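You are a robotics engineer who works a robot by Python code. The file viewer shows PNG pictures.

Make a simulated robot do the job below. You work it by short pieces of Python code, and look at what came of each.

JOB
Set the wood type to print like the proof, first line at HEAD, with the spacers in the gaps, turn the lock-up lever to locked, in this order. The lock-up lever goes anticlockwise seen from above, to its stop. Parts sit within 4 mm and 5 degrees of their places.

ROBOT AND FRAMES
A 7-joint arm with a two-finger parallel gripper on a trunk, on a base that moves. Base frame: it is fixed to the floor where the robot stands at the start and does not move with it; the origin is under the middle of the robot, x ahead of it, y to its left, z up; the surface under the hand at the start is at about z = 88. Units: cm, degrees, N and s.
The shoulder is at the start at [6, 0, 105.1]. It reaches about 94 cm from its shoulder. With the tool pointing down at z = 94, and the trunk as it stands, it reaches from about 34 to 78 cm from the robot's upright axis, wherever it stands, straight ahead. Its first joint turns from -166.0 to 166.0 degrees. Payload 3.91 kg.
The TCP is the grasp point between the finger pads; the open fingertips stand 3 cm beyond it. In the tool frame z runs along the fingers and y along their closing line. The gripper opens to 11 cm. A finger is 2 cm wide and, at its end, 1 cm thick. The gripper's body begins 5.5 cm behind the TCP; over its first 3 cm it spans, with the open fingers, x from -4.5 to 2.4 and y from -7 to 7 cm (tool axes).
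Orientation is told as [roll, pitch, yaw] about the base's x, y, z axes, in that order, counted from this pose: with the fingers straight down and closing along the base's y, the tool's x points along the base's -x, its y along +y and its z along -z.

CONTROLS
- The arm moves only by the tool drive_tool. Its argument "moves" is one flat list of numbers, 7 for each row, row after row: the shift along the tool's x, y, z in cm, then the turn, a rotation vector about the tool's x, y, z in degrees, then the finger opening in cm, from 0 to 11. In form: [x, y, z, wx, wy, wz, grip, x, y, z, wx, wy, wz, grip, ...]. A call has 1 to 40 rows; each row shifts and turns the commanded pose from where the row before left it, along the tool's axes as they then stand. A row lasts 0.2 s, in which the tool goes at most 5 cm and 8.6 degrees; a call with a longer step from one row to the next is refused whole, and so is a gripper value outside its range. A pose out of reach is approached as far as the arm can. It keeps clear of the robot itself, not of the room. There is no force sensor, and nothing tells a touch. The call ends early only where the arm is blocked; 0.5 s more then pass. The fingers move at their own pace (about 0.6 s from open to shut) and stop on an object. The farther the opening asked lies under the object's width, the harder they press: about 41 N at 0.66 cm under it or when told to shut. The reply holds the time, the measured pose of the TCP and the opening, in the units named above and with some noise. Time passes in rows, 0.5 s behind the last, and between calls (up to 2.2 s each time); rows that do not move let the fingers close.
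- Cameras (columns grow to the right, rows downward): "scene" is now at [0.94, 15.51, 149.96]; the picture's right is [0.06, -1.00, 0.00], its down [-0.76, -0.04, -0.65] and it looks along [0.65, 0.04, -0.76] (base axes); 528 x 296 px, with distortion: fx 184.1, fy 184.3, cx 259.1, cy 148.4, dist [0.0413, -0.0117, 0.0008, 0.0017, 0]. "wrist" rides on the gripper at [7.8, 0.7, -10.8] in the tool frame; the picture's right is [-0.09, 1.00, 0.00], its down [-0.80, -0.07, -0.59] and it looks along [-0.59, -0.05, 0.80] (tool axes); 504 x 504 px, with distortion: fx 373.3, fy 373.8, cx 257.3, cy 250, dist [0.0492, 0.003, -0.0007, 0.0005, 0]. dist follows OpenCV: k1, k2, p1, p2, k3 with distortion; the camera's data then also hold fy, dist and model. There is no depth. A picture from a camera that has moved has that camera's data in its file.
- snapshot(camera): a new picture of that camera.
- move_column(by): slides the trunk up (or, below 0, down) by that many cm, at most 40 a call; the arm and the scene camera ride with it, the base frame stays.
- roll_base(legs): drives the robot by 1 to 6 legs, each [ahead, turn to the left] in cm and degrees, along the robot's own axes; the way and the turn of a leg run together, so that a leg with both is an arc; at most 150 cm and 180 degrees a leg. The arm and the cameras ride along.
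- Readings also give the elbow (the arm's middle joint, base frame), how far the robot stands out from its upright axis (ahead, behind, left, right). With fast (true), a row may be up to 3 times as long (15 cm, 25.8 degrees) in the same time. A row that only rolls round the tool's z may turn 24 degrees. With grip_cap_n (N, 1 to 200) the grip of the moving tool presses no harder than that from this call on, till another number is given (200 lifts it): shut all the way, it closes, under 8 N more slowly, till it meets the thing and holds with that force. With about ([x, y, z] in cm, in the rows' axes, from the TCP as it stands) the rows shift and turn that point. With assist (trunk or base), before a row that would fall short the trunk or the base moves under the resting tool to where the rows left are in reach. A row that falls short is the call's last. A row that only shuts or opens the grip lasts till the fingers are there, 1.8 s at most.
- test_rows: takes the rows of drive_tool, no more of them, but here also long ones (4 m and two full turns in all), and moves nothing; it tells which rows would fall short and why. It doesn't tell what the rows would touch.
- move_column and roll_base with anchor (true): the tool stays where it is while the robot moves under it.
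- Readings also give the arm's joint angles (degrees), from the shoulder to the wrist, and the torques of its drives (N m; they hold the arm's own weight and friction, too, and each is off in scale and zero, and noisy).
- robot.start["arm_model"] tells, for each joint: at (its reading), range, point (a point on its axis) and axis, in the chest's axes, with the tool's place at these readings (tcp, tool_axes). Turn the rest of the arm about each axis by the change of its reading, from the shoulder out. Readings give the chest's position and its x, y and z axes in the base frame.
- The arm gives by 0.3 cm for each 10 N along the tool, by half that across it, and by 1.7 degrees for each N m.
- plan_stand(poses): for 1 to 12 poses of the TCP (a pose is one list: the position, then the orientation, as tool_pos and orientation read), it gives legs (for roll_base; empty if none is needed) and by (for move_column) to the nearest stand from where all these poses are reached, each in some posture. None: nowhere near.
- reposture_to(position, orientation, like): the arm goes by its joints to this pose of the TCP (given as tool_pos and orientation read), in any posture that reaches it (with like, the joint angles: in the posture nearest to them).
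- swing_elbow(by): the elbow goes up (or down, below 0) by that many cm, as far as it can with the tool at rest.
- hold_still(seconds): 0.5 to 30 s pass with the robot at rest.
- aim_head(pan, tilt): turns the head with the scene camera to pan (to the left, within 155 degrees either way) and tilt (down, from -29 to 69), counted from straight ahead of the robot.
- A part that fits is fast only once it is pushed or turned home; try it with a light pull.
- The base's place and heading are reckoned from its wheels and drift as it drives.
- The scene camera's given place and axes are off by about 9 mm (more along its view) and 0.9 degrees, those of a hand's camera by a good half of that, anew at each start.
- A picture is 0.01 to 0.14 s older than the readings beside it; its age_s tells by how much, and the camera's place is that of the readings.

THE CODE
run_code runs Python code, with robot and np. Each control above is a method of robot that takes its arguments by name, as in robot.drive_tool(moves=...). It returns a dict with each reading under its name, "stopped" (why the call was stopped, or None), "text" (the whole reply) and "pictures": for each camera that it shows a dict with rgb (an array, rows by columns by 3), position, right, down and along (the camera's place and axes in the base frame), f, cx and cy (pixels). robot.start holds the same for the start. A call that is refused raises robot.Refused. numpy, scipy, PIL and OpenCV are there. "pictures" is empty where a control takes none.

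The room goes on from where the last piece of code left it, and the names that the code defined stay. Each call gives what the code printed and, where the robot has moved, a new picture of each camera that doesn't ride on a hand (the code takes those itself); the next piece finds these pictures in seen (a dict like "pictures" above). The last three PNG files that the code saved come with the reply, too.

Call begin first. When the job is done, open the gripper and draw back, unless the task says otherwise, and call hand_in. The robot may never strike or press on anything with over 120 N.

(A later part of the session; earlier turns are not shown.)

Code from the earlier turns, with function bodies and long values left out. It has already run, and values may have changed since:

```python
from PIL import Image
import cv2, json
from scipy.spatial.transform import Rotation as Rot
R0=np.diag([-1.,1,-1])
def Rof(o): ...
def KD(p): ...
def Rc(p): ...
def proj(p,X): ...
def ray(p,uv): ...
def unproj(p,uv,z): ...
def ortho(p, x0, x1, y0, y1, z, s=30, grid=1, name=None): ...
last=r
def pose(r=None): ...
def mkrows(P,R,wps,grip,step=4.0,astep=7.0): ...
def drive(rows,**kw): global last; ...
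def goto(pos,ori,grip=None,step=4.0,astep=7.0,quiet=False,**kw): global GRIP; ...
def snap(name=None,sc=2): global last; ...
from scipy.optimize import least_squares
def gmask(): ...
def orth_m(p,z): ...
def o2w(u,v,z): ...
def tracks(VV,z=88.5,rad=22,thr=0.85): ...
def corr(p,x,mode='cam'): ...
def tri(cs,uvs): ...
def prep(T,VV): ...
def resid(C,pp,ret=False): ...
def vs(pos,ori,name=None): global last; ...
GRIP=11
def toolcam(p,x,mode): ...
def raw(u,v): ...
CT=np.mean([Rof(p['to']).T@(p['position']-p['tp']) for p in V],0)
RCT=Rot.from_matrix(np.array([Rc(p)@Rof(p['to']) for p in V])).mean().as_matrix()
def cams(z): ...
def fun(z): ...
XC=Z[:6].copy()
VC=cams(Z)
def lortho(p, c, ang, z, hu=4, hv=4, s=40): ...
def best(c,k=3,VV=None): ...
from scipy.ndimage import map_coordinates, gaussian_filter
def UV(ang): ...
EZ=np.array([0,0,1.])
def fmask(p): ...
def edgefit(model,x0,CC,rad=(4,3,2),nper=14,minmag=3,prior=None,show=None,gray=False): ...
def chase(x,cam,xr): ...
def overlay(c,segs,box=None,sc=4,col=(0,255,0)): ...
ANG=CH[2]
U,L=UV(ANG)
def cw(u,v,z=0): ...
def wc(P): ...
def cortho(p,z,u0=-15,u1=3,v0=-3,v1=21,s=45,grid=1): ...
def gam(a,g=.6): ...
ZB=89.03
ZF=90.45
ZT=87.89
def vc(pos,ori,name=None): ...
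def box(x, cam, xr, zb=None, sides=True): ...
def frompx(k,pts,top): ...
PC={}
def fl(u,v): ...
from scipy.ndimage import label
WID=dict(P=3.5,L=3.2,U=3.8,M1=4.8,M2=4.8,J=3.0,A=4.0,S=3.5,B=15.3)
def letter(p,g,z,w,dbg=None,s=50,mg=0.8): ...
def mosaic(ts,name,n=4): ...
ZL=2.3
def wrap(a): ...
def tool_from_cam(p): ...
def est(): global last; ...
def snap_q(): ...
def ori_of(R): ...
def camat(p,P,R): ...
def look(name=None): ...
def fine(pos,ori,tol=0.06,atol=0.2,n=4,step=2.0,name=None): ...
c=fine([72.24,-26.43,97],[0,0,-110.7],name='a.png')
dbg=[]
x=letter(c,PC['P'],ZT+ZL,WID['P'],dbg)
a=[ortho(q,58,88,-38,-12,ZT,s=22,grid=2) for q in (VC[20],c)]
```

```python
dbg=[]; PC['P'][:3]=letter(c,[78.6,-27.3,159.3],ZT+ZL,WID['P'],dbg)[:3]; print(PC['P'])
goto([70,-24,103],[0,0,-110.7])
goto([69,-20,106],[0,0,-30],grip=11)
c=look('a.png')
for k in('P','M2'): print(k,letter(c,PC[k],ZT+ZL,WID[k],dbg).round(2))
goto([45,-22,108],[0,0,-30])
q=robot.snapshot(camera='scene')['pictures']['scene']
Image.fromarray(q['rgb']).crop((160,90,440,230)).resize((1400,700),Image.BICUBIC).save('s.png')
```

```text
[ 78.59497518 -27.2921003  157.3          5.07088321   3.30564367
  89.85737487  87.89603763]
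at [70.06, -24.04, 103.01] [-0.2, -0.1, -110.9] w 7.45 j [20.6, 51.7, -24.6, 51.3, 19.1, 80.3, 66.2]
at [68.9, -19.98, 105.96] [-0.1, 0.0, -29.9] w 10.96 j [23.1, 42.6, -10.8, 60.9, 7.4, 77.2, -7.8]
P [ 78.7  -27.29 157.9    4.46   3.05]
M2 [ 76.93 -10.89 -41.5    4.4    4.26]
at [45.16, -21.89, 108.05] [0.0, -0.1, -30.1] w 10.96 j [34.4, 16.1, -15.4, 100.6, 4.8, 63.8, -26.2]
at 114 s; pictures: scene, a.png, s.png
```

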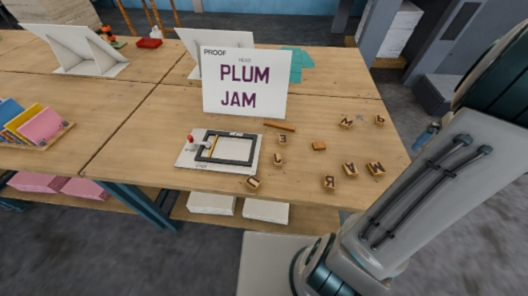

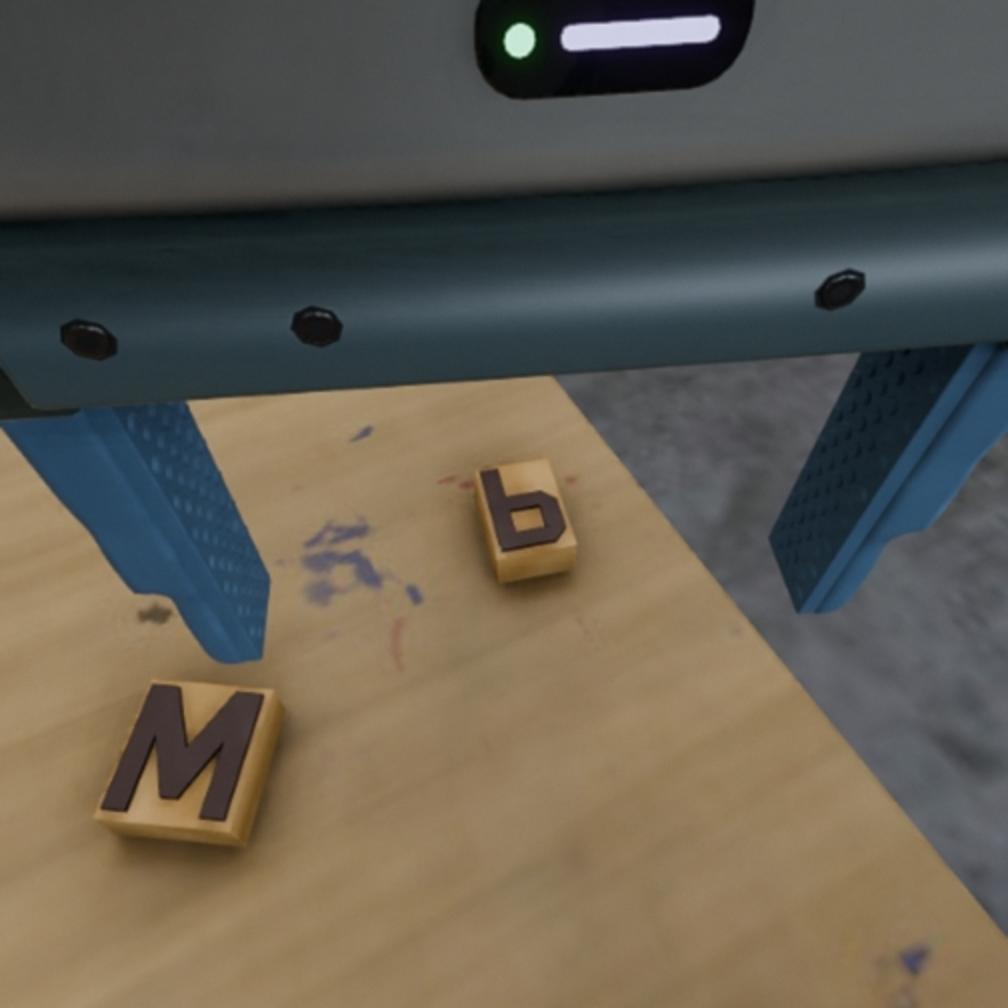

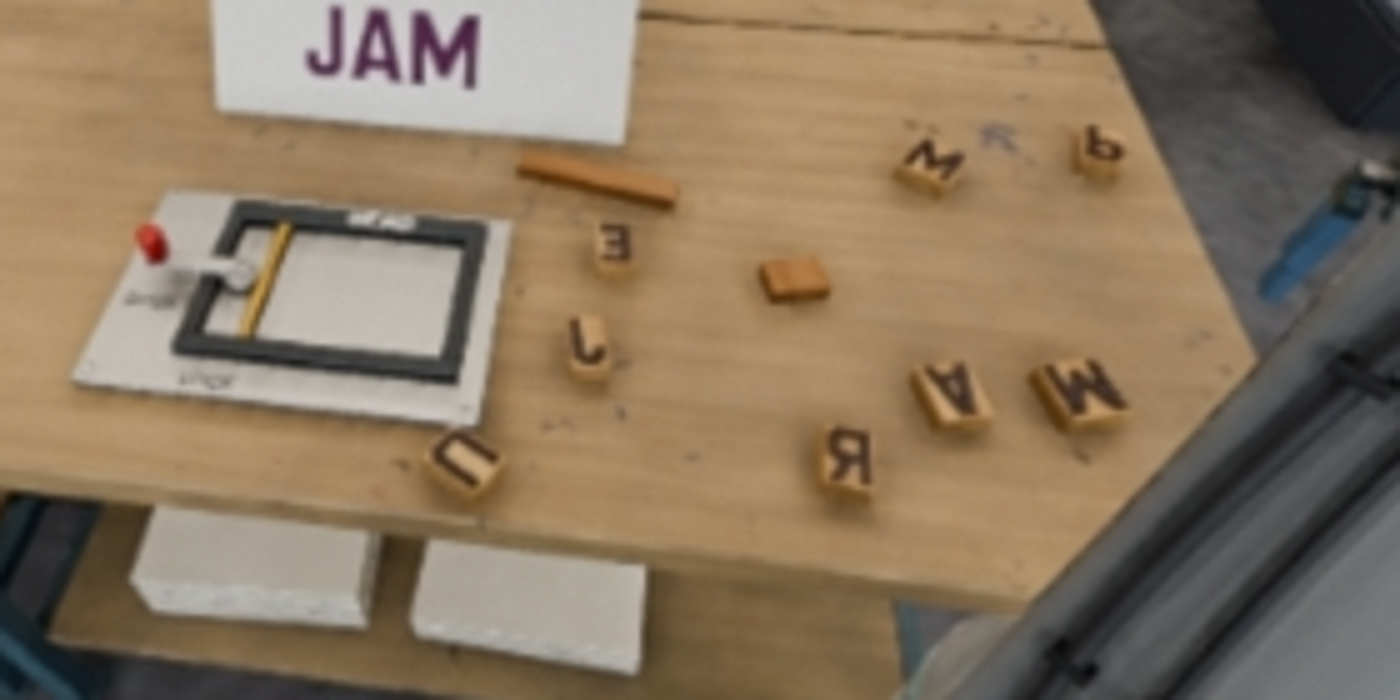

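```python
ORI=[0,-20,-22.4]; zt=Rof(ORI)[:,2]
tip=np.array([78.62,-27.28,ZT+0.85])+0.3*UV(-22.4)[0]; TP=tip-3*zt
goto([68,-23,104],ORI,grip=6.5)
goto(TP+[0,0,5],ORI,step=3)
c=look('a.png'); x=letter(c,PC['P'],ZT+ZL,WID['P']); print(x.round(2),c['P'].round(2),(TP+[0,0,5]).round(2))
```

```text
at [67.86, -23.05, 104.17] [0.0, -19.8, -22.2] w 6.44 j [28.5, 33.7, -7.2, 81.3, 13.3, 46.8, -24.2]
at [78.1, -26.99, 96.35] [0.1, -19.8, -22.2] w 6.44 j [27.5, 56.4, -7.1, 52.1, 13.2, 53.0, -19.5]
[ 78.73 -27.22 156.7    4.56   3.07] [ 78.19 -26.92  96.34] [ 77.95 -27.    96.56]
at 118 s; pictures: scene, a.png
```

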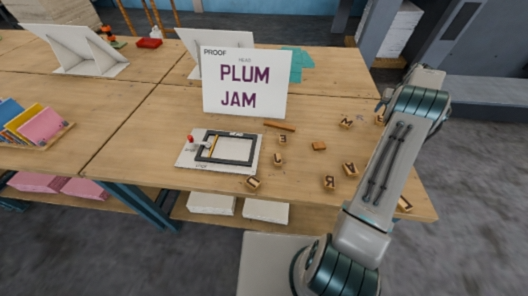

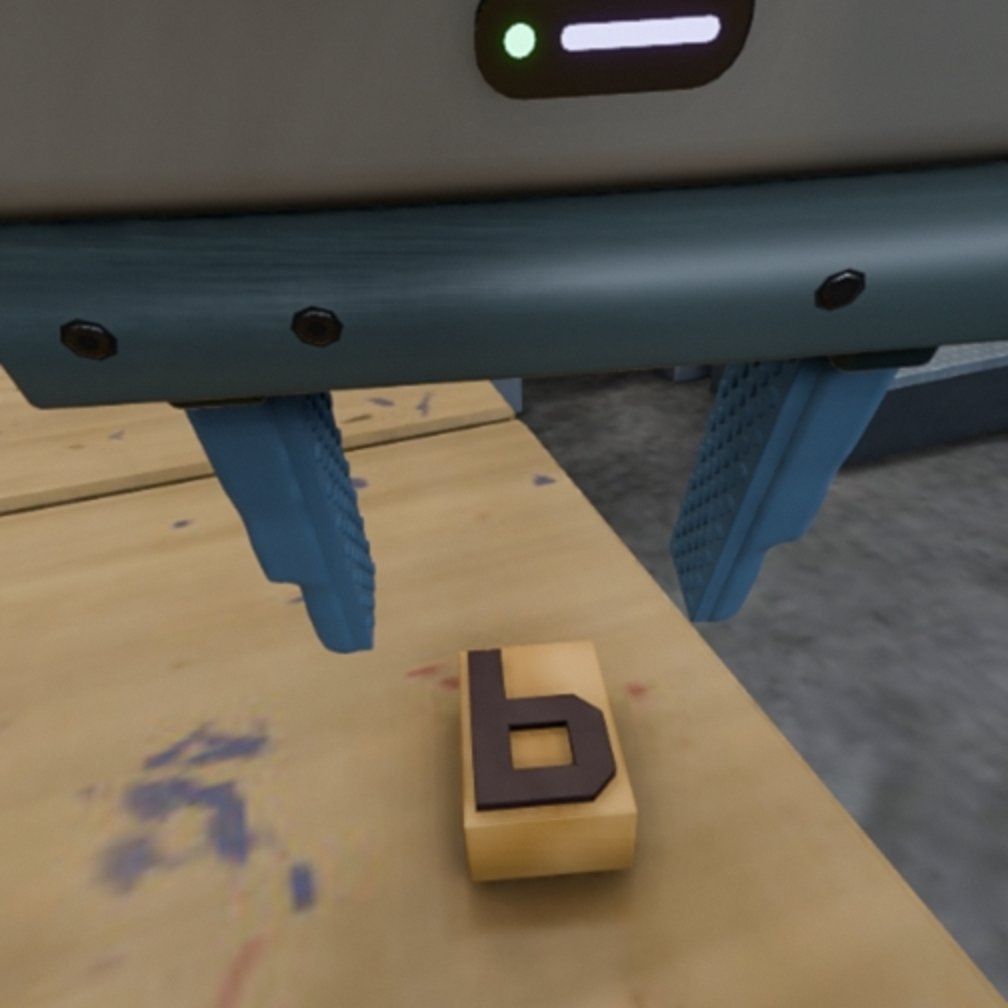

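```python
def grip(g,cap=None,n=2):
    global GRIP
    GRIP=g
    kw={} if cap is None else dict(grip_cap_n=cap)
    drive([[0,0,0,0,0,0,g]]*n,**kw); print('width',last['width'])
goto(TP,ORI,step=1.5)
c=look('a.png'); print(c['P'].round(2),TP.round(2))
grip(0,cap=20)
c=look(); Pg=c['P'].copy(); print(Pg.round(2),last['width'])
goto(TP+[0,0,3],ORI,step=1.5)
c=look('b.png')
```

```text
at [77.98, -27.14, 91.48] [0.3, -20.4, -22.7] w 6.44 j [27.9, 58.4, -6.3, 56.2, 13.9, 46.3, -20.5]
[ 77.91 -27.16  91.5 ] [ 77.95 -27.    91.56]
width 3.52
[ 77.76 -27.19  91.52] 3.52
at [78.02, -26.91, 94.67] [-0.4, -20.0, -22.5] w 3.52 j [27.2, 56.7, -7.2, 54.3, 12.9, 50.1, -19.1]
at 124 s; pictures: scene, a.png, b.png
```

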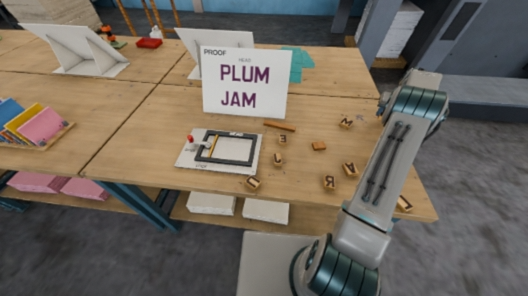

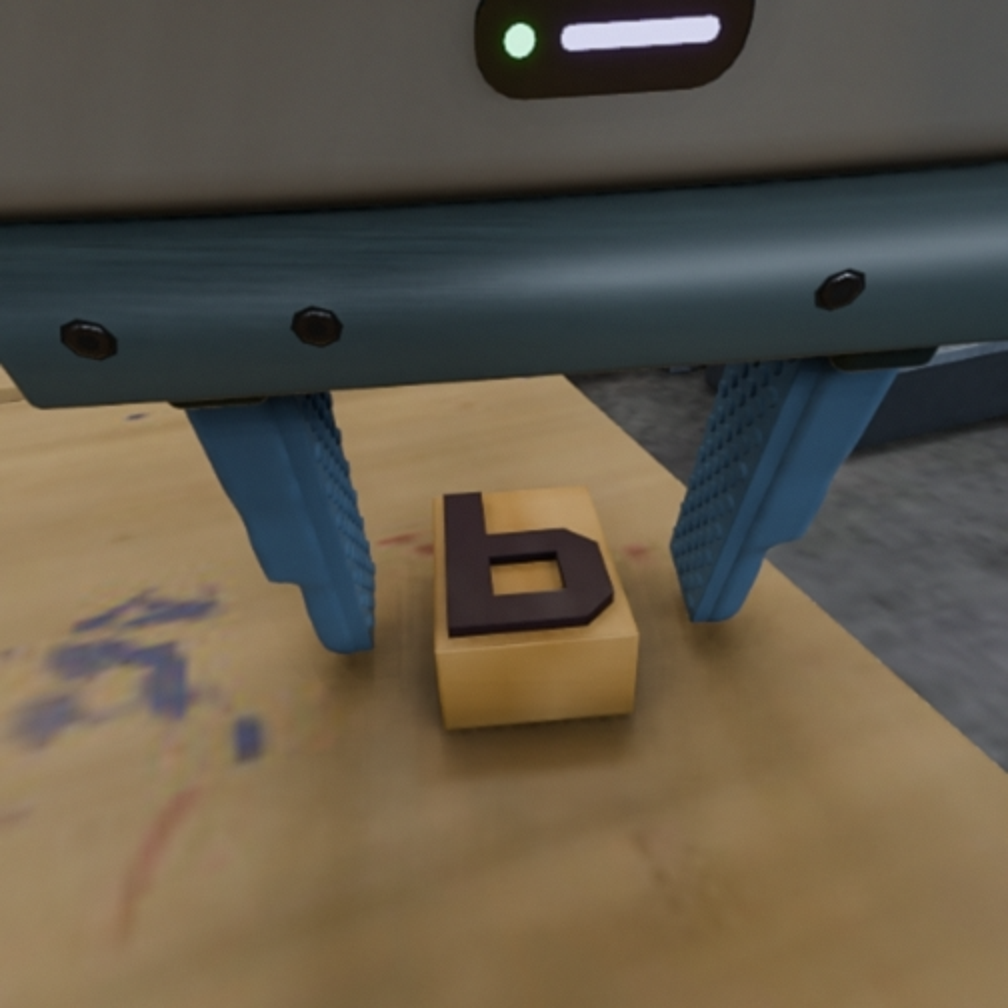

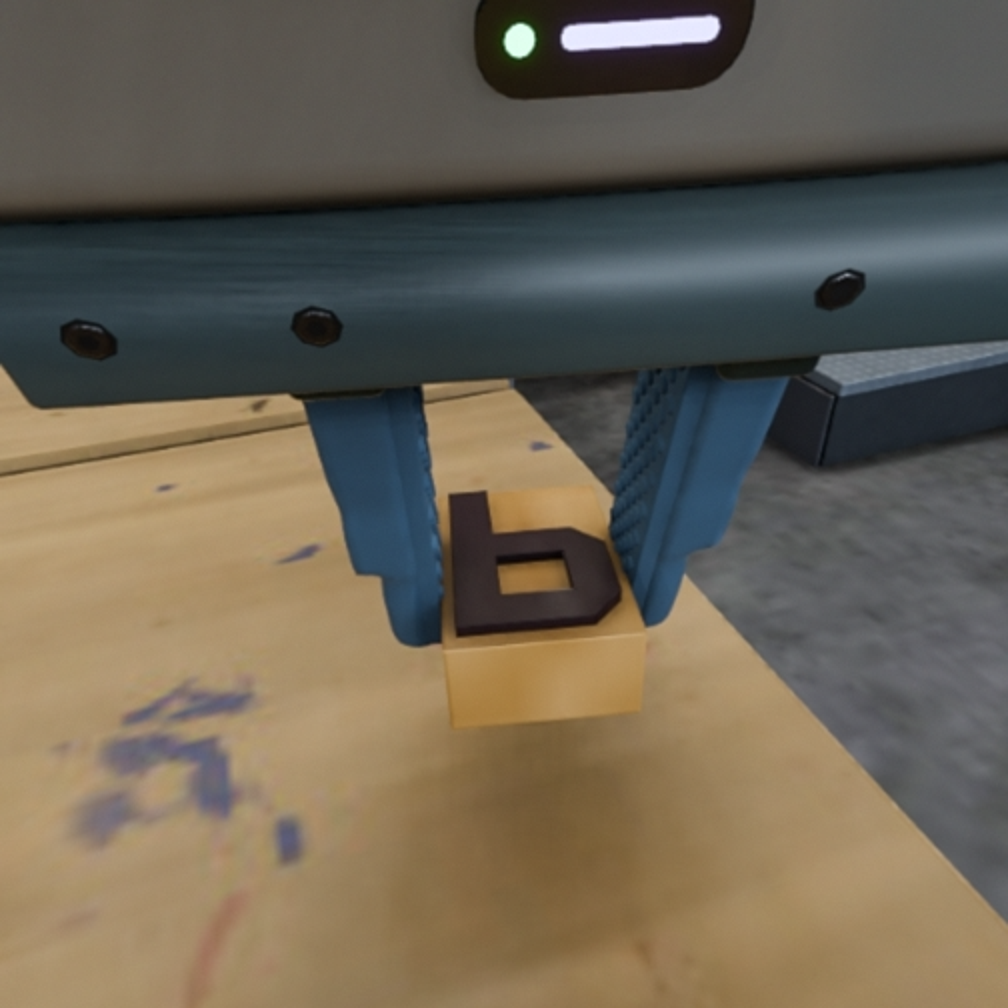

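```python
goto(TP+[0,0,5],ORI,step=2)
goto([63,-16,96.5],ORI,step=3)
goto([63,-16,92.5],ORI,step=1.5)
c=look(); print(c['P'].round(2))
goto([63,-16,Pg[2]+0.03],ORI,step=.5)
grip(6.5)
goto([63,-16,99],ORI,step=2)
g=np.array([63,-16])+(np.array([78.62,-27.28])-TP[:2])
goto([g[0],g[1],99],[0,0,-112.4],grip=7.5)
goto([g[0],g[1],96.5],[0,0,-112.4],step=1.5)
c=look('a.png'); dbg=[]; x=letter(c,[g[0],g[1],157.6],ZT+ZL,WID['P'],dbg); print(x.round(2)); PC['P'][:3]=x[:3]
```

```text
at [77.93, -26.93, 96.6] [0.1, -19.8, -22.2] w 3.52 j [27.6, 56.1, -6.9, 52.3, 12.9, 53.0, -19.4]
at [63.12, -15.93, 96.72] [0.0, -20.1, -22.2] w 3.52 j [26.7, 28.0, -4.5, 105.0, 14.2, 28.1, -24.5]
at [63.04, -16.06, 92.23] [0.1, -20.2, -22.7] w 3.52 j [28.1, 32.0, -2.9, 106.7, 15.6, 22.4, -26.0]
[ 62.98 -16.05  92.23]
at [62.98, -16.03, 91.55] [0.1, -20.2, -22.7] w 3.52 j [28.4, 32.6, -2.5, 107.2, 15.8, 21.3, -26.3]
width 6.49
at [62.82, -15.99, 99.0] [0.0, -19.7, -22.5] w 6.49 j [24.3, 26.0, -7.6, 103.8, 14.5, 31.8, -24.0]
at [63.81, -16.13, 99.03] [0.2, -0.1, -112.4] w 7.49 j [6.6, 38.8, -33.4, 85.9, 22.9, 62.0, 62.6]
at [63.68, -16.26, 96.29] [0.2, -0.2, -112.3] w 7.49 j [7.3, 40.6, -32.4, 87.4, 24.0, 58.9, 61.5]
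[ 63.62 -16.17 157.6    4.4    3.06]
at 135 s; pictures: scene, a.png
```

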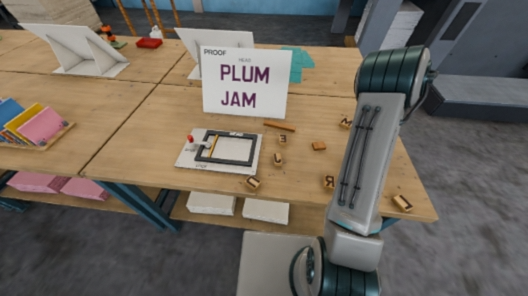

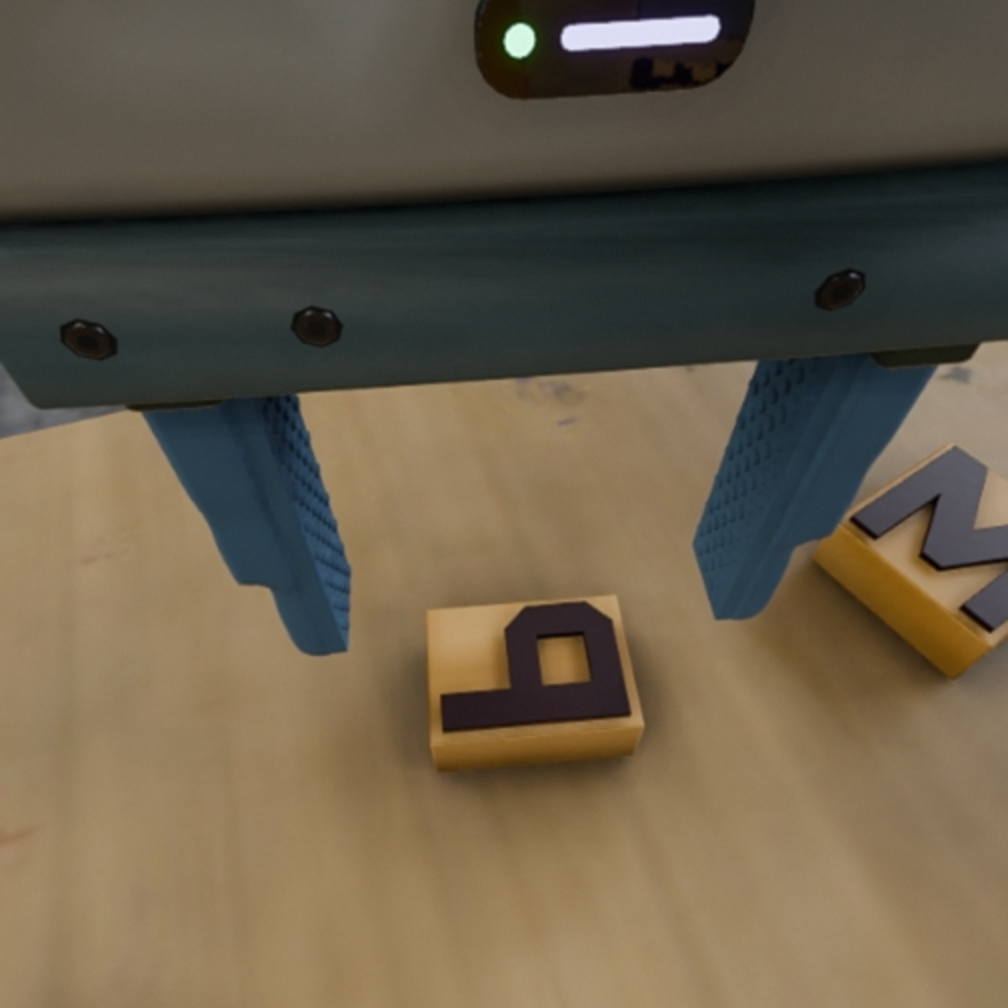

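```python
TIP=2.96
HELD={}
def held(c,k,dbg=None):
    # pose of the piece in a virtual frame: TCP at origin, yaw 90 => x = piece's top direction, y = its left
    q=camat(c,np.zeros(3),Rof([0,0,90]))
    return letter(q,[0,0,0],HELD['bot']+ZL,WID[k],dbg,mg=0.5)
def descend(xy,yaw,z,zs=(1.2,.35,0)):
    c=look()
    for dz in zs:
        drive(mkrows(c['P'],c['R'],[(np.array([xy[0],xy[1],z+dz]),Rof([0,0,yaw]))],GRIP,1.0,5)) or 1/0
        c=look()
    print('down',c['P'].round(2),'want',np.round([*xy,z],2),ori_of(c['R']).round(2)); return c
def pick(k,tiph=1.35,cap=20):
    g=PC[k]; yaw=wrap(g[2]+90)
    c=descend(g[:2],yaw,ZT+tiph+TIP)
    z0=c['P'][2]
    grip(0,cap=cap); c=look(); HELD['bot']=ZT-(c['P'][2]+z0)/2; HELD['k']=k
    dbg=[]; h0=held(c,k,dbg)
    goto(c['P']+[0,0,2],[0,0,yaw],step=1,quiet=True); goto(c['P']+[0,0,7],[0,0,yaw],step=2.5,quiet=True)
    c=look('a.png'); h1=held(c,k,dbg); HELD['h']=h1; print('bot',round(HELD['bot'],2),h0.round(2),h1.round(2),last['width']); mosaic(dbg,'b.png')
pick('P')
```

```text
down [ 63.74 -16.38  92.18] want [ 63.62 -16.17  92.2 ] [  -0.36   -0.28 -112.35]
width 4.98
bot -4.24 [ 0.02 -0.03 -0.4   4.45  3.1 ] [ 0.02 -0.03  0.    4.46  3.1 ] 4.98
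at 143 s; pictures: scene, a.png, b.png
```

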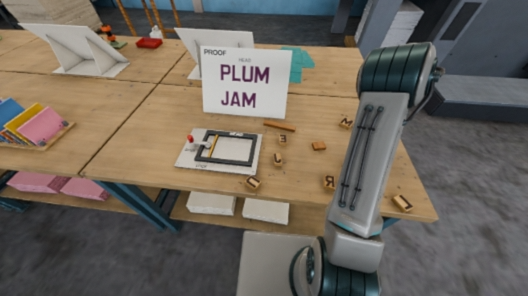

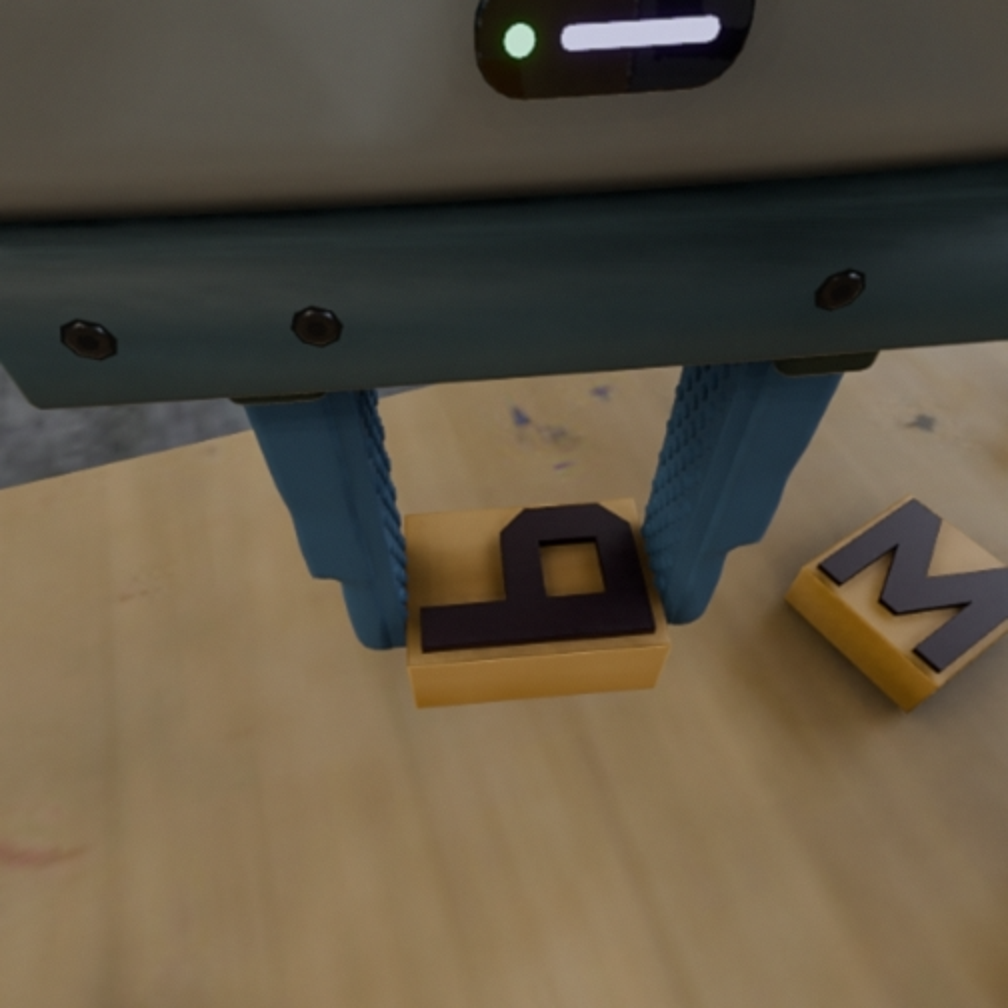

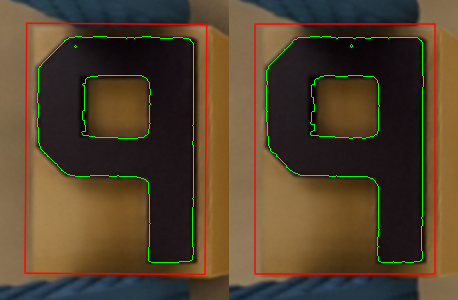

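```python
YW=ANG+90
def carry(xy,z=101):
    P,R=pose(); y0=last['orientation'][2]
    mid=np.r_[(P[:2]+np.array(xy))/2,z]; mid[0]=min(max(mid[0],50),62)
    goto([P[0],P[1],z],[0,0,y0],step=3,quiet=True) if P[2]<z-1 else None
    P,R=pose()
    drive(mkrows(P,R,[(mid,Rof([0,0,(y0+YW)/2])),(np.r_[xy,z],Rof([0,0,YW]))],GRIP,3,7)) or 1/0
    print('at',last['tool_pos'],last['orientation'],last['width'],last['joint angles'])
T0=cw(-2.5-.35,1.8+.35)
carry(T0[:2])
c=descend(T0[:2],YW,ZF+0.6-HELD['bot'])
c=look('a.png'); print(held(c,'P').round(2))
Image.fromarray(gam(cortho(c,ZF,-11,4,-5,12,s=60))).save('b.png')
```

```text
at [64.64, 36.07, 100.97] [-0.1, -0.1, 81.5] 4.98 [-18.6, 28.4, 13.3, 94.3, -7.5, 57.9, -52.2]
down [64.6  35.89 95.33] want [64.57 36.07 95.29] [-0.15 -0.13 81.43]
[ 0.01 -0.03  0.6   4.46  3.12]
at 155 s; pictures: scene, a.png, b.png
```

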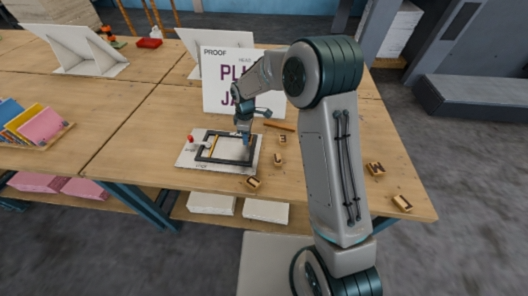

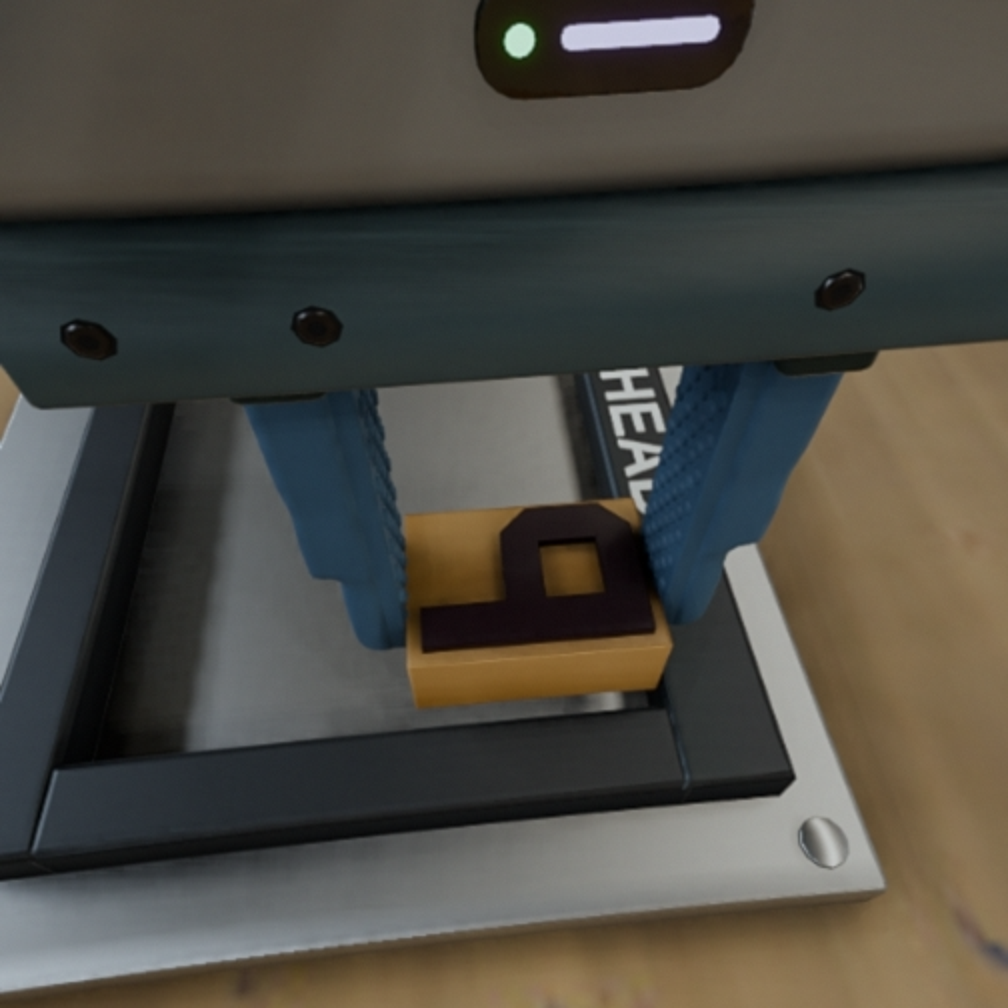

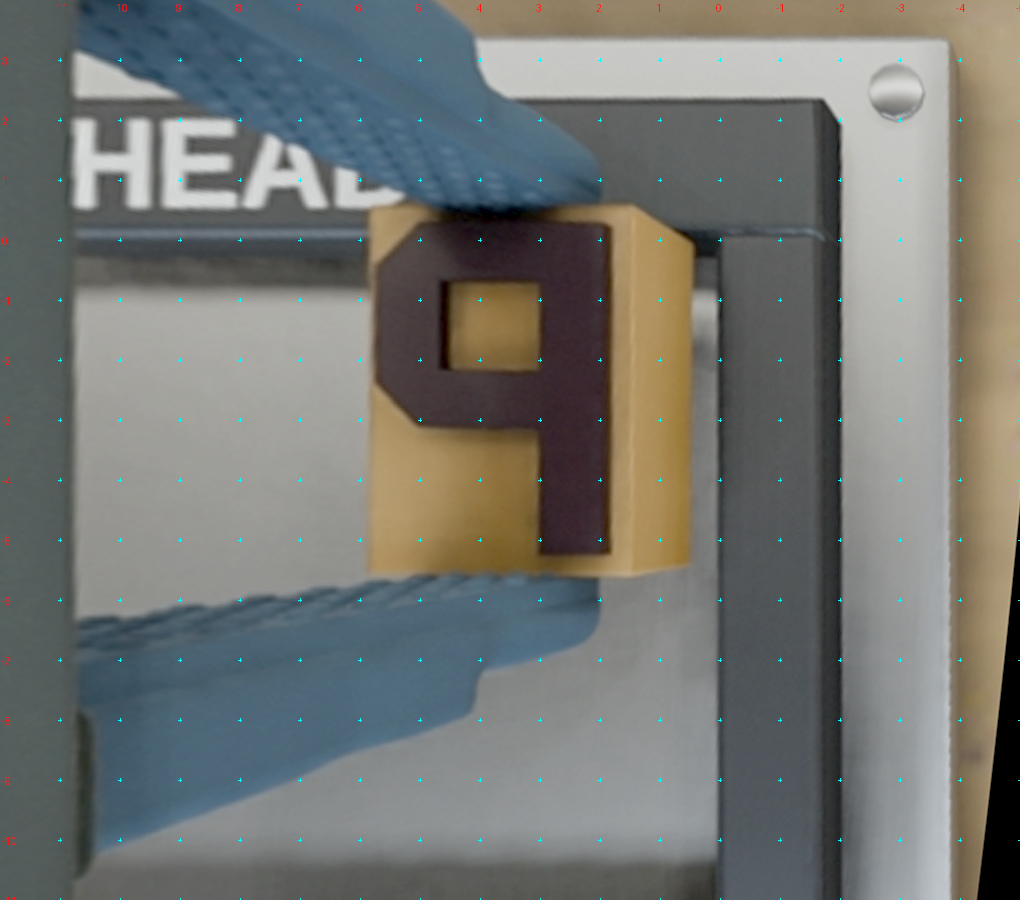

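```python
def fsegs(g,cam):
    uH,uF,vR,vL,vi,zt,zb=g; cu,cv,_=wc(cam); S=[]
    # (A,B,dark side direction)
    z=zt if cu<uH else zb; S.append((cw(uH,vR+.4,z),cw(uH,vL-.4,z),-U,0 if cu<uH else 1))
    z=zt if cu>uF else zb; S.append((cw(uF,vR+.4,z),cw(uF,vL-.4,z),U,0 if cu>uF else 1))
    z=zt if cv>vR else zb; S.append((cw(uH-.4,vR,z),cw(uF+.4,vR,z),L,0))
    z=zt if cv<vL else zb; S.append((cw(uH-.4,vL,z),cw(uF+.4,vL,z),-L,0))
    z=zt if cv<0 else zb; S.append((cw(-.5,vi,z),cw(-12.4,vi,z),-L,0))
    return S
def fobs(c,g,rd=4):
    im=gaussian_filter(c['rgb'].astype(float),(.6,.6,0)); gr=im.mean(2); m=fmask(c); obs=[]
    for si,(A,B,dk,skip) in enumerate(fsegs(g,c['position'])):
        if skip: continue
        t=np.linspace(0,1,50); P=A+(B-A)*t[:,None]; uv=proj(c,P); d=proj(c,P+(B-A)*.005)-uv; d/=np.linalg.norm(d,axis=1)[:,None]+1e-9
        nr=np.c_[-d[:,1],d[:,0]]; nr*=-np.sign(((proj(c,P+dk*.1)-uv)*nr).sum(1))[:,None]
        ks=np.arange(-rd,rd+.01,.25)
        for j in range(len(t)):
            if (uv[j]<8).any() or (uv[j]>495).any() or not m[int(uv[j,1]),int(uv[j,0])]: continue
            f=lambda o,I=gr: map_coordinates(I,[uv[j,1]+o*nr[j,1],uv[j,0]+o*nr[j,0]],order=1)
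            gg=f(ks+.6)-f(ks-.6); b=gg.argmax()
            if b in(0,len(ks)-1) or gg[b]<10: continue
            o=ks[b]+.125*(gg[b-1]-gg[b+1])/(gg[b-1]-2*gg[b]+gg[b+1]-1e-9)
            col=np.array([f(np.array([o-3,o+3]),im[...,k]) for k in range(3)])
            if col[0,0]-col[2,0]>6 or col[0,1]-col[2,1]>0.2*col[0,1] or col[2,1]-col[0,1]>18 or col[:,0].mean()>85: continue
            obs.append((si,t[j],*(uv[j]+o*nr[j]),*nr[j]))
    return np.array(obs).reshape(-1,6)
def fres(c,g,o,cam=None):
    S=fsegs(g,c['position'] if cam is None else cam); A=np.array([s_[0] for s_ in S])[o[:,0].astype(int)]; B=np.array([s_[1] for s_ in S])[o[:,0].astype(int)]
    return ((proj(c,A+(B-A)*o[:,1:2])-o[:,2:4])*o[:,4:6]).sum(1)
FG=np.array([2.25,-14.55,-1.6,21.6,0,ZF,ZB])
for it in range(2):
    ob=[(VC[i],fobs(VC[i],FG,4)) for i in range(2,18)]; ob=[a for a in ob if len(a[1])]
    s=least_squares(lambda g:np.concatenate([fres(c_,g,o) for c_,o in ob]),FG,loss='soft_l1',f_scale=.3); FG=s.x
    print(FG.round(3),np.median(np.abs(s.fun)),len(s.fun))
def locate(c,verbose=True):
    def mk(y): return camat(c,c['P']+y[:3],Rot.from_rotvec(y[3:],degrees=True).as_matrix()@c['R'])
    y=np.zeros(6)
    for rd in(6,3):
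        q=mk(y); o=fobs(q,FG,rd)
        s=least_squares(lambda y:np.r_[fres(mk(y),FG,o,q['position'])/.3*.35,y/np.array([.08,.08,.06,.06,.06,.08])],y,loss='soft_l1',f_scale=.7); y=s.x
    q=mk(y)
    if verbose: print('loc',np.r_[y[:3]@U,y[:3]@L,y[2],y[3:]].round(2),np.bincount(o[:,0].astype(int),minlength=5),'res',np.median(np.abs(fres(q,FG,o))).round(2))
    return q
def piece_uv(q):
    h=HELD['h']; Rv=q['R']@Rof([0,0,90]).T
    Pb=q['P']+Rv@np.array([h[0],h[1],HELD['bot']]); a=ori_of(q['R'])
    return np.r_[wc(Pb),a[2]-YW]
q=locate(c); print(piece_uv(q).round(2))
for i in range(2):
    c=look(); q=locate(c); print(piece_uv(q).round(2))
```

```text
[ 2.3800e+00 -1.4513e+01 -1.7710e+00  2.1795e+01  1.1000e-02  9.0281e+01
  8.9074e+01] 0.13143326043825615 2158
[ 2.3780e+00 -1.4513e+01 -1.7710e+00  2.1795e+01  1.2000e-02  9.0282e+01
  8.9075e+01] 0.1438949855501458 2158
loc [ 0.04 -0.02 -0.23 -0.02 -0.01 -0.02] [11 15 48  0 40] res 0.21
[-2.73  1.94 90.87 -0.23]
loc [ 0.04 -0.02 -0.22 -0.02 -0.01 -0.02] [11 15 48  0 40] res 0.23
[-2.73  1.94 90.87 -0.23]
loc [ 0.04 -0.02 -0.22 -0.02 -0.01 -0.03] [11 15 48  0 40] res 0.21
[-2.73  1.94 90.87 -0.24]
at 156 s; pictures: scene
```

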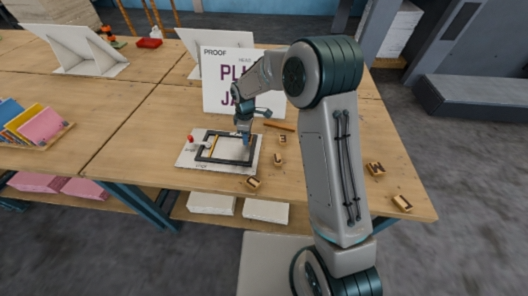

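```python
_fres=fres
EB=0.
s=least_squares(lambda g:np.concatenate([_fres(c_,g[:7],o)+g[7] for c_,o in ob]),np.r_[FG,0],loss='soft_l1',f_scale=.3); print(s.x.round(3),np.median(np.abs(s.fun)))
for c_,o in ob:
    r_=_fres(c_,s.x[:7],o)+s.x[7]; print(wc(c_['position']).round(0),[round(float(np.median(r_[o[:,0]==i])),2) if (o[:,0]==i).any() else None for i in range(5)])
FG2=s.x[:7].copy(); EB2=s.x[7]
o=fobs(c,FG2,6); r_=_fres(c,FG2,o)+EB2; print('now',[round(float(np.median(r_[o[:,0]==i])),2) if (o[:,0]==i).any() else None for i in range(5)])
print(tool_from_cam(dict(snap_q()))[0],last['tool_pos'])
```

```text
[ 2.3850e+00 -1.4520e+01 -1.7780e+00  2.1802e+01  1.9000e-02  9.0290e+01
  8.9066e+01 -1.1200e-01] 0.14127299641888547
[-16.   9. 123.] [-0.01, None, 0.19, 0.2, -0.02]
[-24.   9. 123.] [-0.04, None, 0.01, -0.12, 0.06]
[-24.  18. 121.] [-0.12, None, 0.04, -0.1, 0.02]
[-17.   0. 119.] [-0.06, None, 0.05, 0.14, -0.01]
[ -8.  -7. 119.] [-0.06, -0.07, -0.05, -0.07, 0.02]
[ -9.  -1. 113.] [0.04, -0.13, None, -0.07, None]
[-17.  13. 121.] [-0.05, None, 0.07, -0.02, 0.04]
[ -8.  20. 119.] [0.05, 0.09, -0.04, None, 0.04]
[ -5.   4. 119.] [-0.01, -3.18, -0.06, None, -0.13]
[ -8.   4. 119.] [0.22, 0.05, 0.0, None, -0.09]
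[-14.   6. 122.] [None, 0.3, -0.03, 0.06, 0.05]
[-17.  -3. 120.] [-0.0, None, -0.02, 0.22, -0.02]
[-18.  11. 119.] [-0.03, None, 0.12, None, 0.03]
[-25.  -4. 114.] [None, None, -0.1, None, 0.13]
[-25.  -5. 119.] [None, None, 0.13, None, -0.29]
[ -9. -11. 118.] [0.24, None, 0.02, None, 0.04]
now [-0.99, -3.6, 2.19, None, -2.0]
[64.72014637 35.89530524 95.35398734] [64.48, 35.88, 95.31]
at 156 s; pictures: none, as the robot has not moved
```

```python
FG=FG2
def locate(c,verbose=True):
    def mk(y): return camat(c,c['P']+y[:3],Rot.from_rotvec(y[3:],degrees=True).as_matrix()@c['R'])
    y=np.zeros(6)
    for rd in(7,3):
        q=mk(y); o=fobs(q,FG,rd); o=o[o[:,0]!=1]
        if len(o)==0: print('no edges'); return c
        s=least_squares(lambda y:np.r_[(fres(mk(y),FG,o,q['position'])+EB2)/.3*.35,y/np.array([.08,.08,.02,.04,.04,.08])],y,loss='soft_l1',f_scale=.7); y=s.x
    q=mk(y)
    if verbose: print('  loc',np.r_[y[:3]@U,y[:3]@L,y[2],y[3:]].round(2),np.bincount(o[:,0].astype(int),minlength=5),'res',np.median(np.abs(fres(q,FG,o)+EB2)).round(2))
    return q
def where(name=None,verbose=True):
    q=locate(look(name),verbose); x=piece_uv(q)
    if verbose: print('piece u,v,zbot,ang',x.round(2),'tilt',ori_of(q['R'])[:2].round(2),'w',last['width'])
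    return q,x
def nudge(q,x,u=None,v=None,zb=None,ang=0,rot=True,step=0.5):
    d=np.array([0 if u is None else u-x[0],0 if v is None else v-x[1],0 if zb is None else zb-x[2]])
    P=q['P']+d[0]*U+d[1]*L+d[2]*EZ; R=Rof([0,0,YW+ang]) if rot else q['R']
    # keep the piece (not the TCP) where it is while turning
    off=np.array([HELD['h'][0],HELD['h'][1],HELD['bot']]); B=Rof([0,0,90]).T
    P=P+q['R']@B@off-R@B@off
    drive(mkrows(q['P'],q['R'],[(P,R)],GRIP,step,3)) or 1/0
q,x=where()
nudge(q,x,-2.8,2.15,90.75); q,x=where()
```

```text
loc [-0.05 -0.09 -0.   -0.    0.   -0.01] [11  0 49  0 39] res 0.1
piece u,v,zbot,ang [-2.82  1.87 91.09 -0.22] tilt [-0.14 -0.13] w 4.98
  loc [-0.06 -0.07 -0.01  0.    0.   -0.02] [12  0 48  0 39] res 0.12
piece u,v,zbot,ang [-2.77  2.19 90.79  0.27] tilt [-0.23 -0.08] w 4.98
at 158 s; pictures: scene
```

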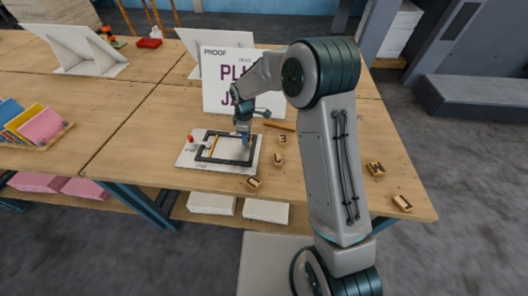

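```python
nudge(q,x,-2.8,2.15,89.7,rot=False); q,x=where()
nudge(q,x,-2.65,2.0,89.35,ang=0.05); q,x=where('a.png')
print(held(q,'P').round(2))
```

```text
loc [ 0.09 -0.02  0.   -0.    0.   -0.05] [10  0 46  0 26] res 0.1
piece u,v,zbot,ang [-2.76  2.16 89.63  0.27] tilt [-0.2  -0.07] w 4.98
  loc [-0.05 -0.12 -0.01  0.   -0.   -0.02] [10  0 46  0 21] res 0.1
piece u,v,zbot,ang [-2.72  2.05 89.43 -0.23] tilt [ 0.35 -0.  ] w 4.98
[ 0.02 -0.03  0.    4.47  3.1 ]
at 161 s; pictures: scene, a.png
```

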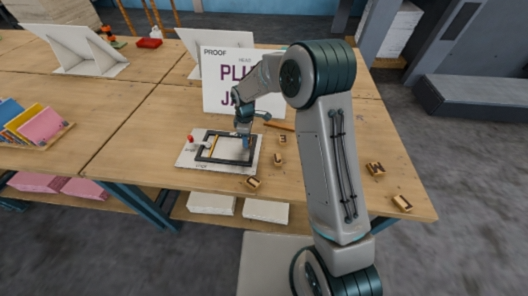

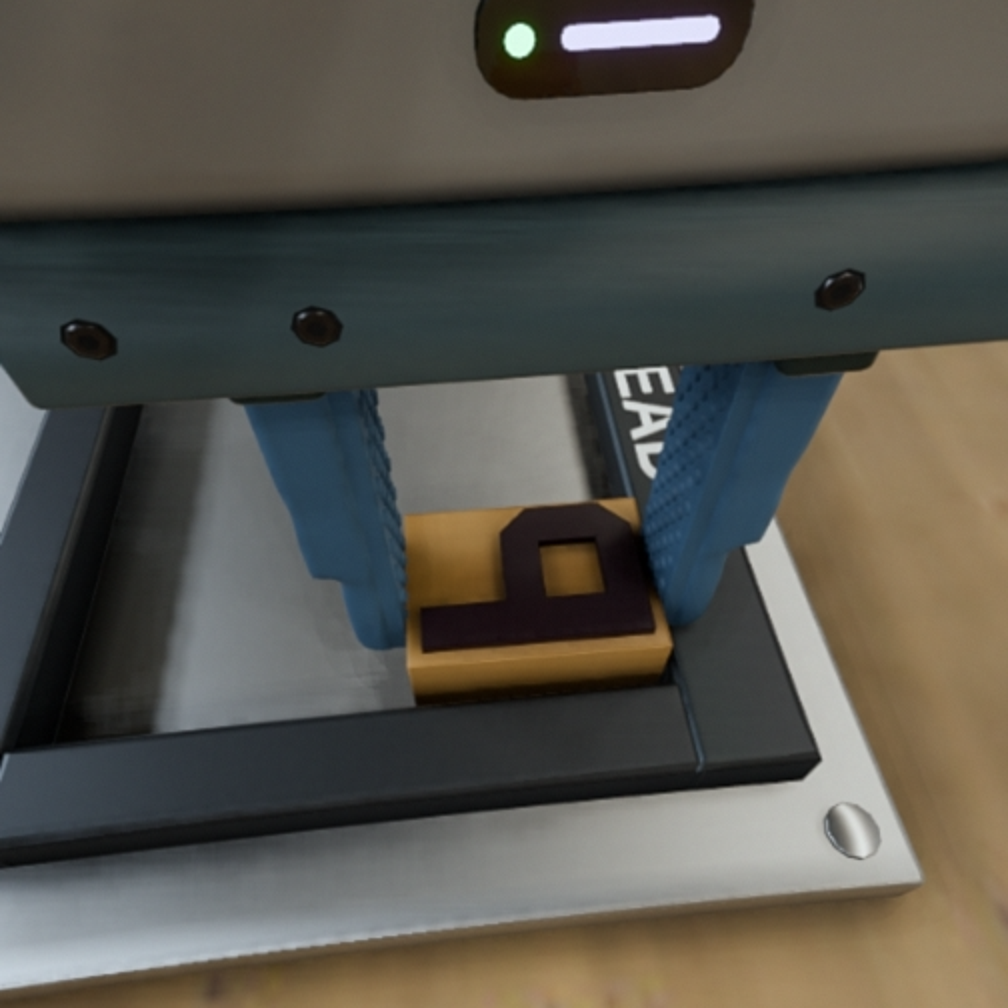

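```python
nudge(q,x,-2.54,1.82,89.3,rot=False); q,x=where('a.png'); print(held(q,'P').round(2))
```

```text
loc [ 0.06 -0.05  0.   -0.    0.    0.01] [ 9  0 45  0 21] res 0.12
piece u,v,zbot,ang [-2.53  1.88 89.31 -0.14] tilt [0.32 0.01] w 4.98
[ 0.01 -0.04  0.8   4.47  3.11]
at 161 s; pictures: scene, a.png
```

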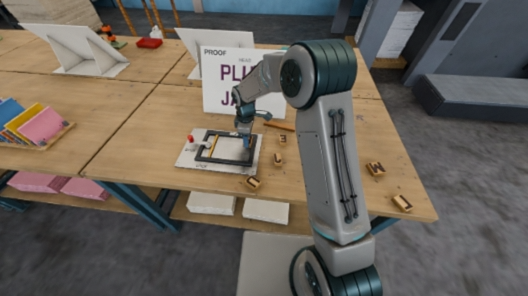

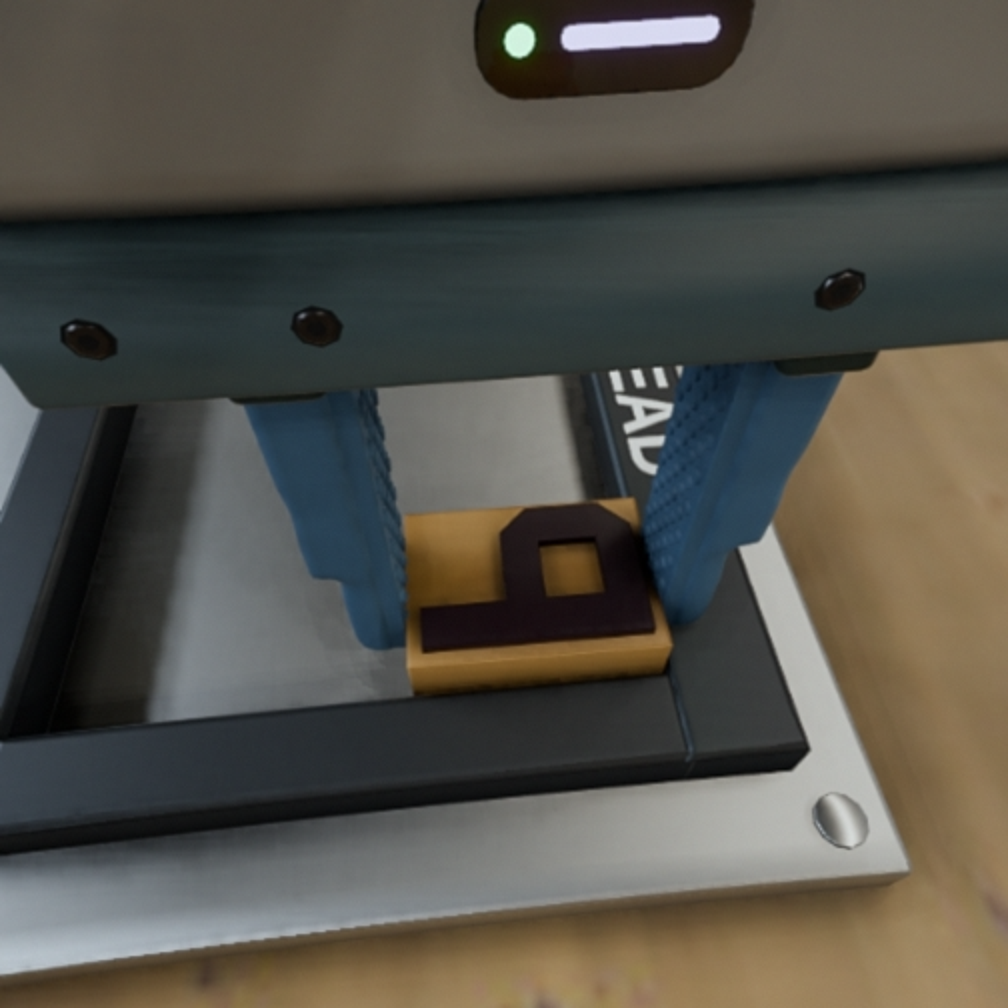

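```python
nudge(q,x,None,1.79,89.25,rot=False); q,x=where(); print(held(q,'P').round(2))
def release(w=6.0,up=5):
    grip(w,n=3)
    P,R=pose(); drive(mkrows(P,R,[(P+[0,0,1.5],R),(P+[0,0,up],R)],GRIP,1.5,5)) or 1/0
SET={}
def measure(q,ks,name='b.png'):
    dbg=[]
    for k in ks:
        g=SET[k]; x=letter(q,[*cw(g[0],g[1])[:2],ANG],ZB+ZL,WID[k],dbg,mg=0.1); m=np.r_[wc(x[:2]),x[2]-ANG]
        print(k,m.round(2),x[3:].round(2),'v edges',round(m[1]-WID[k]/2,2),round(m[1]+WID[k]/2,2)); SET[k]=m
    if name: mosaic(dbg,name)
release()
q=locate(look('a.png')); SET['P']=[-2.5,1.8]; measure(q,['P'])
```

```text
loc [ 0.06 -0.05  0.   -0.    0.    0.  ] [ 9  0 45  0 21] res 0.09
piece u,v,zbot,ang [-2.53e+00  1.88e+00  8.93e+01 -7.00e-02] tilt [ 0.2  -0.07] w 4.98
[ 0.02 -0.02  0.    4.47  3.12]
width 5.95
  loc [ 0.11 -0.12 -0.   -0.   -0.   -0.03] [24  0 50  0 22] res 0.12
P [-2.58  1.85  0.  ] [4.42 3.08] v edges 0.05 3.65
at 165 s; pictures: scene, a.png, b.png
```

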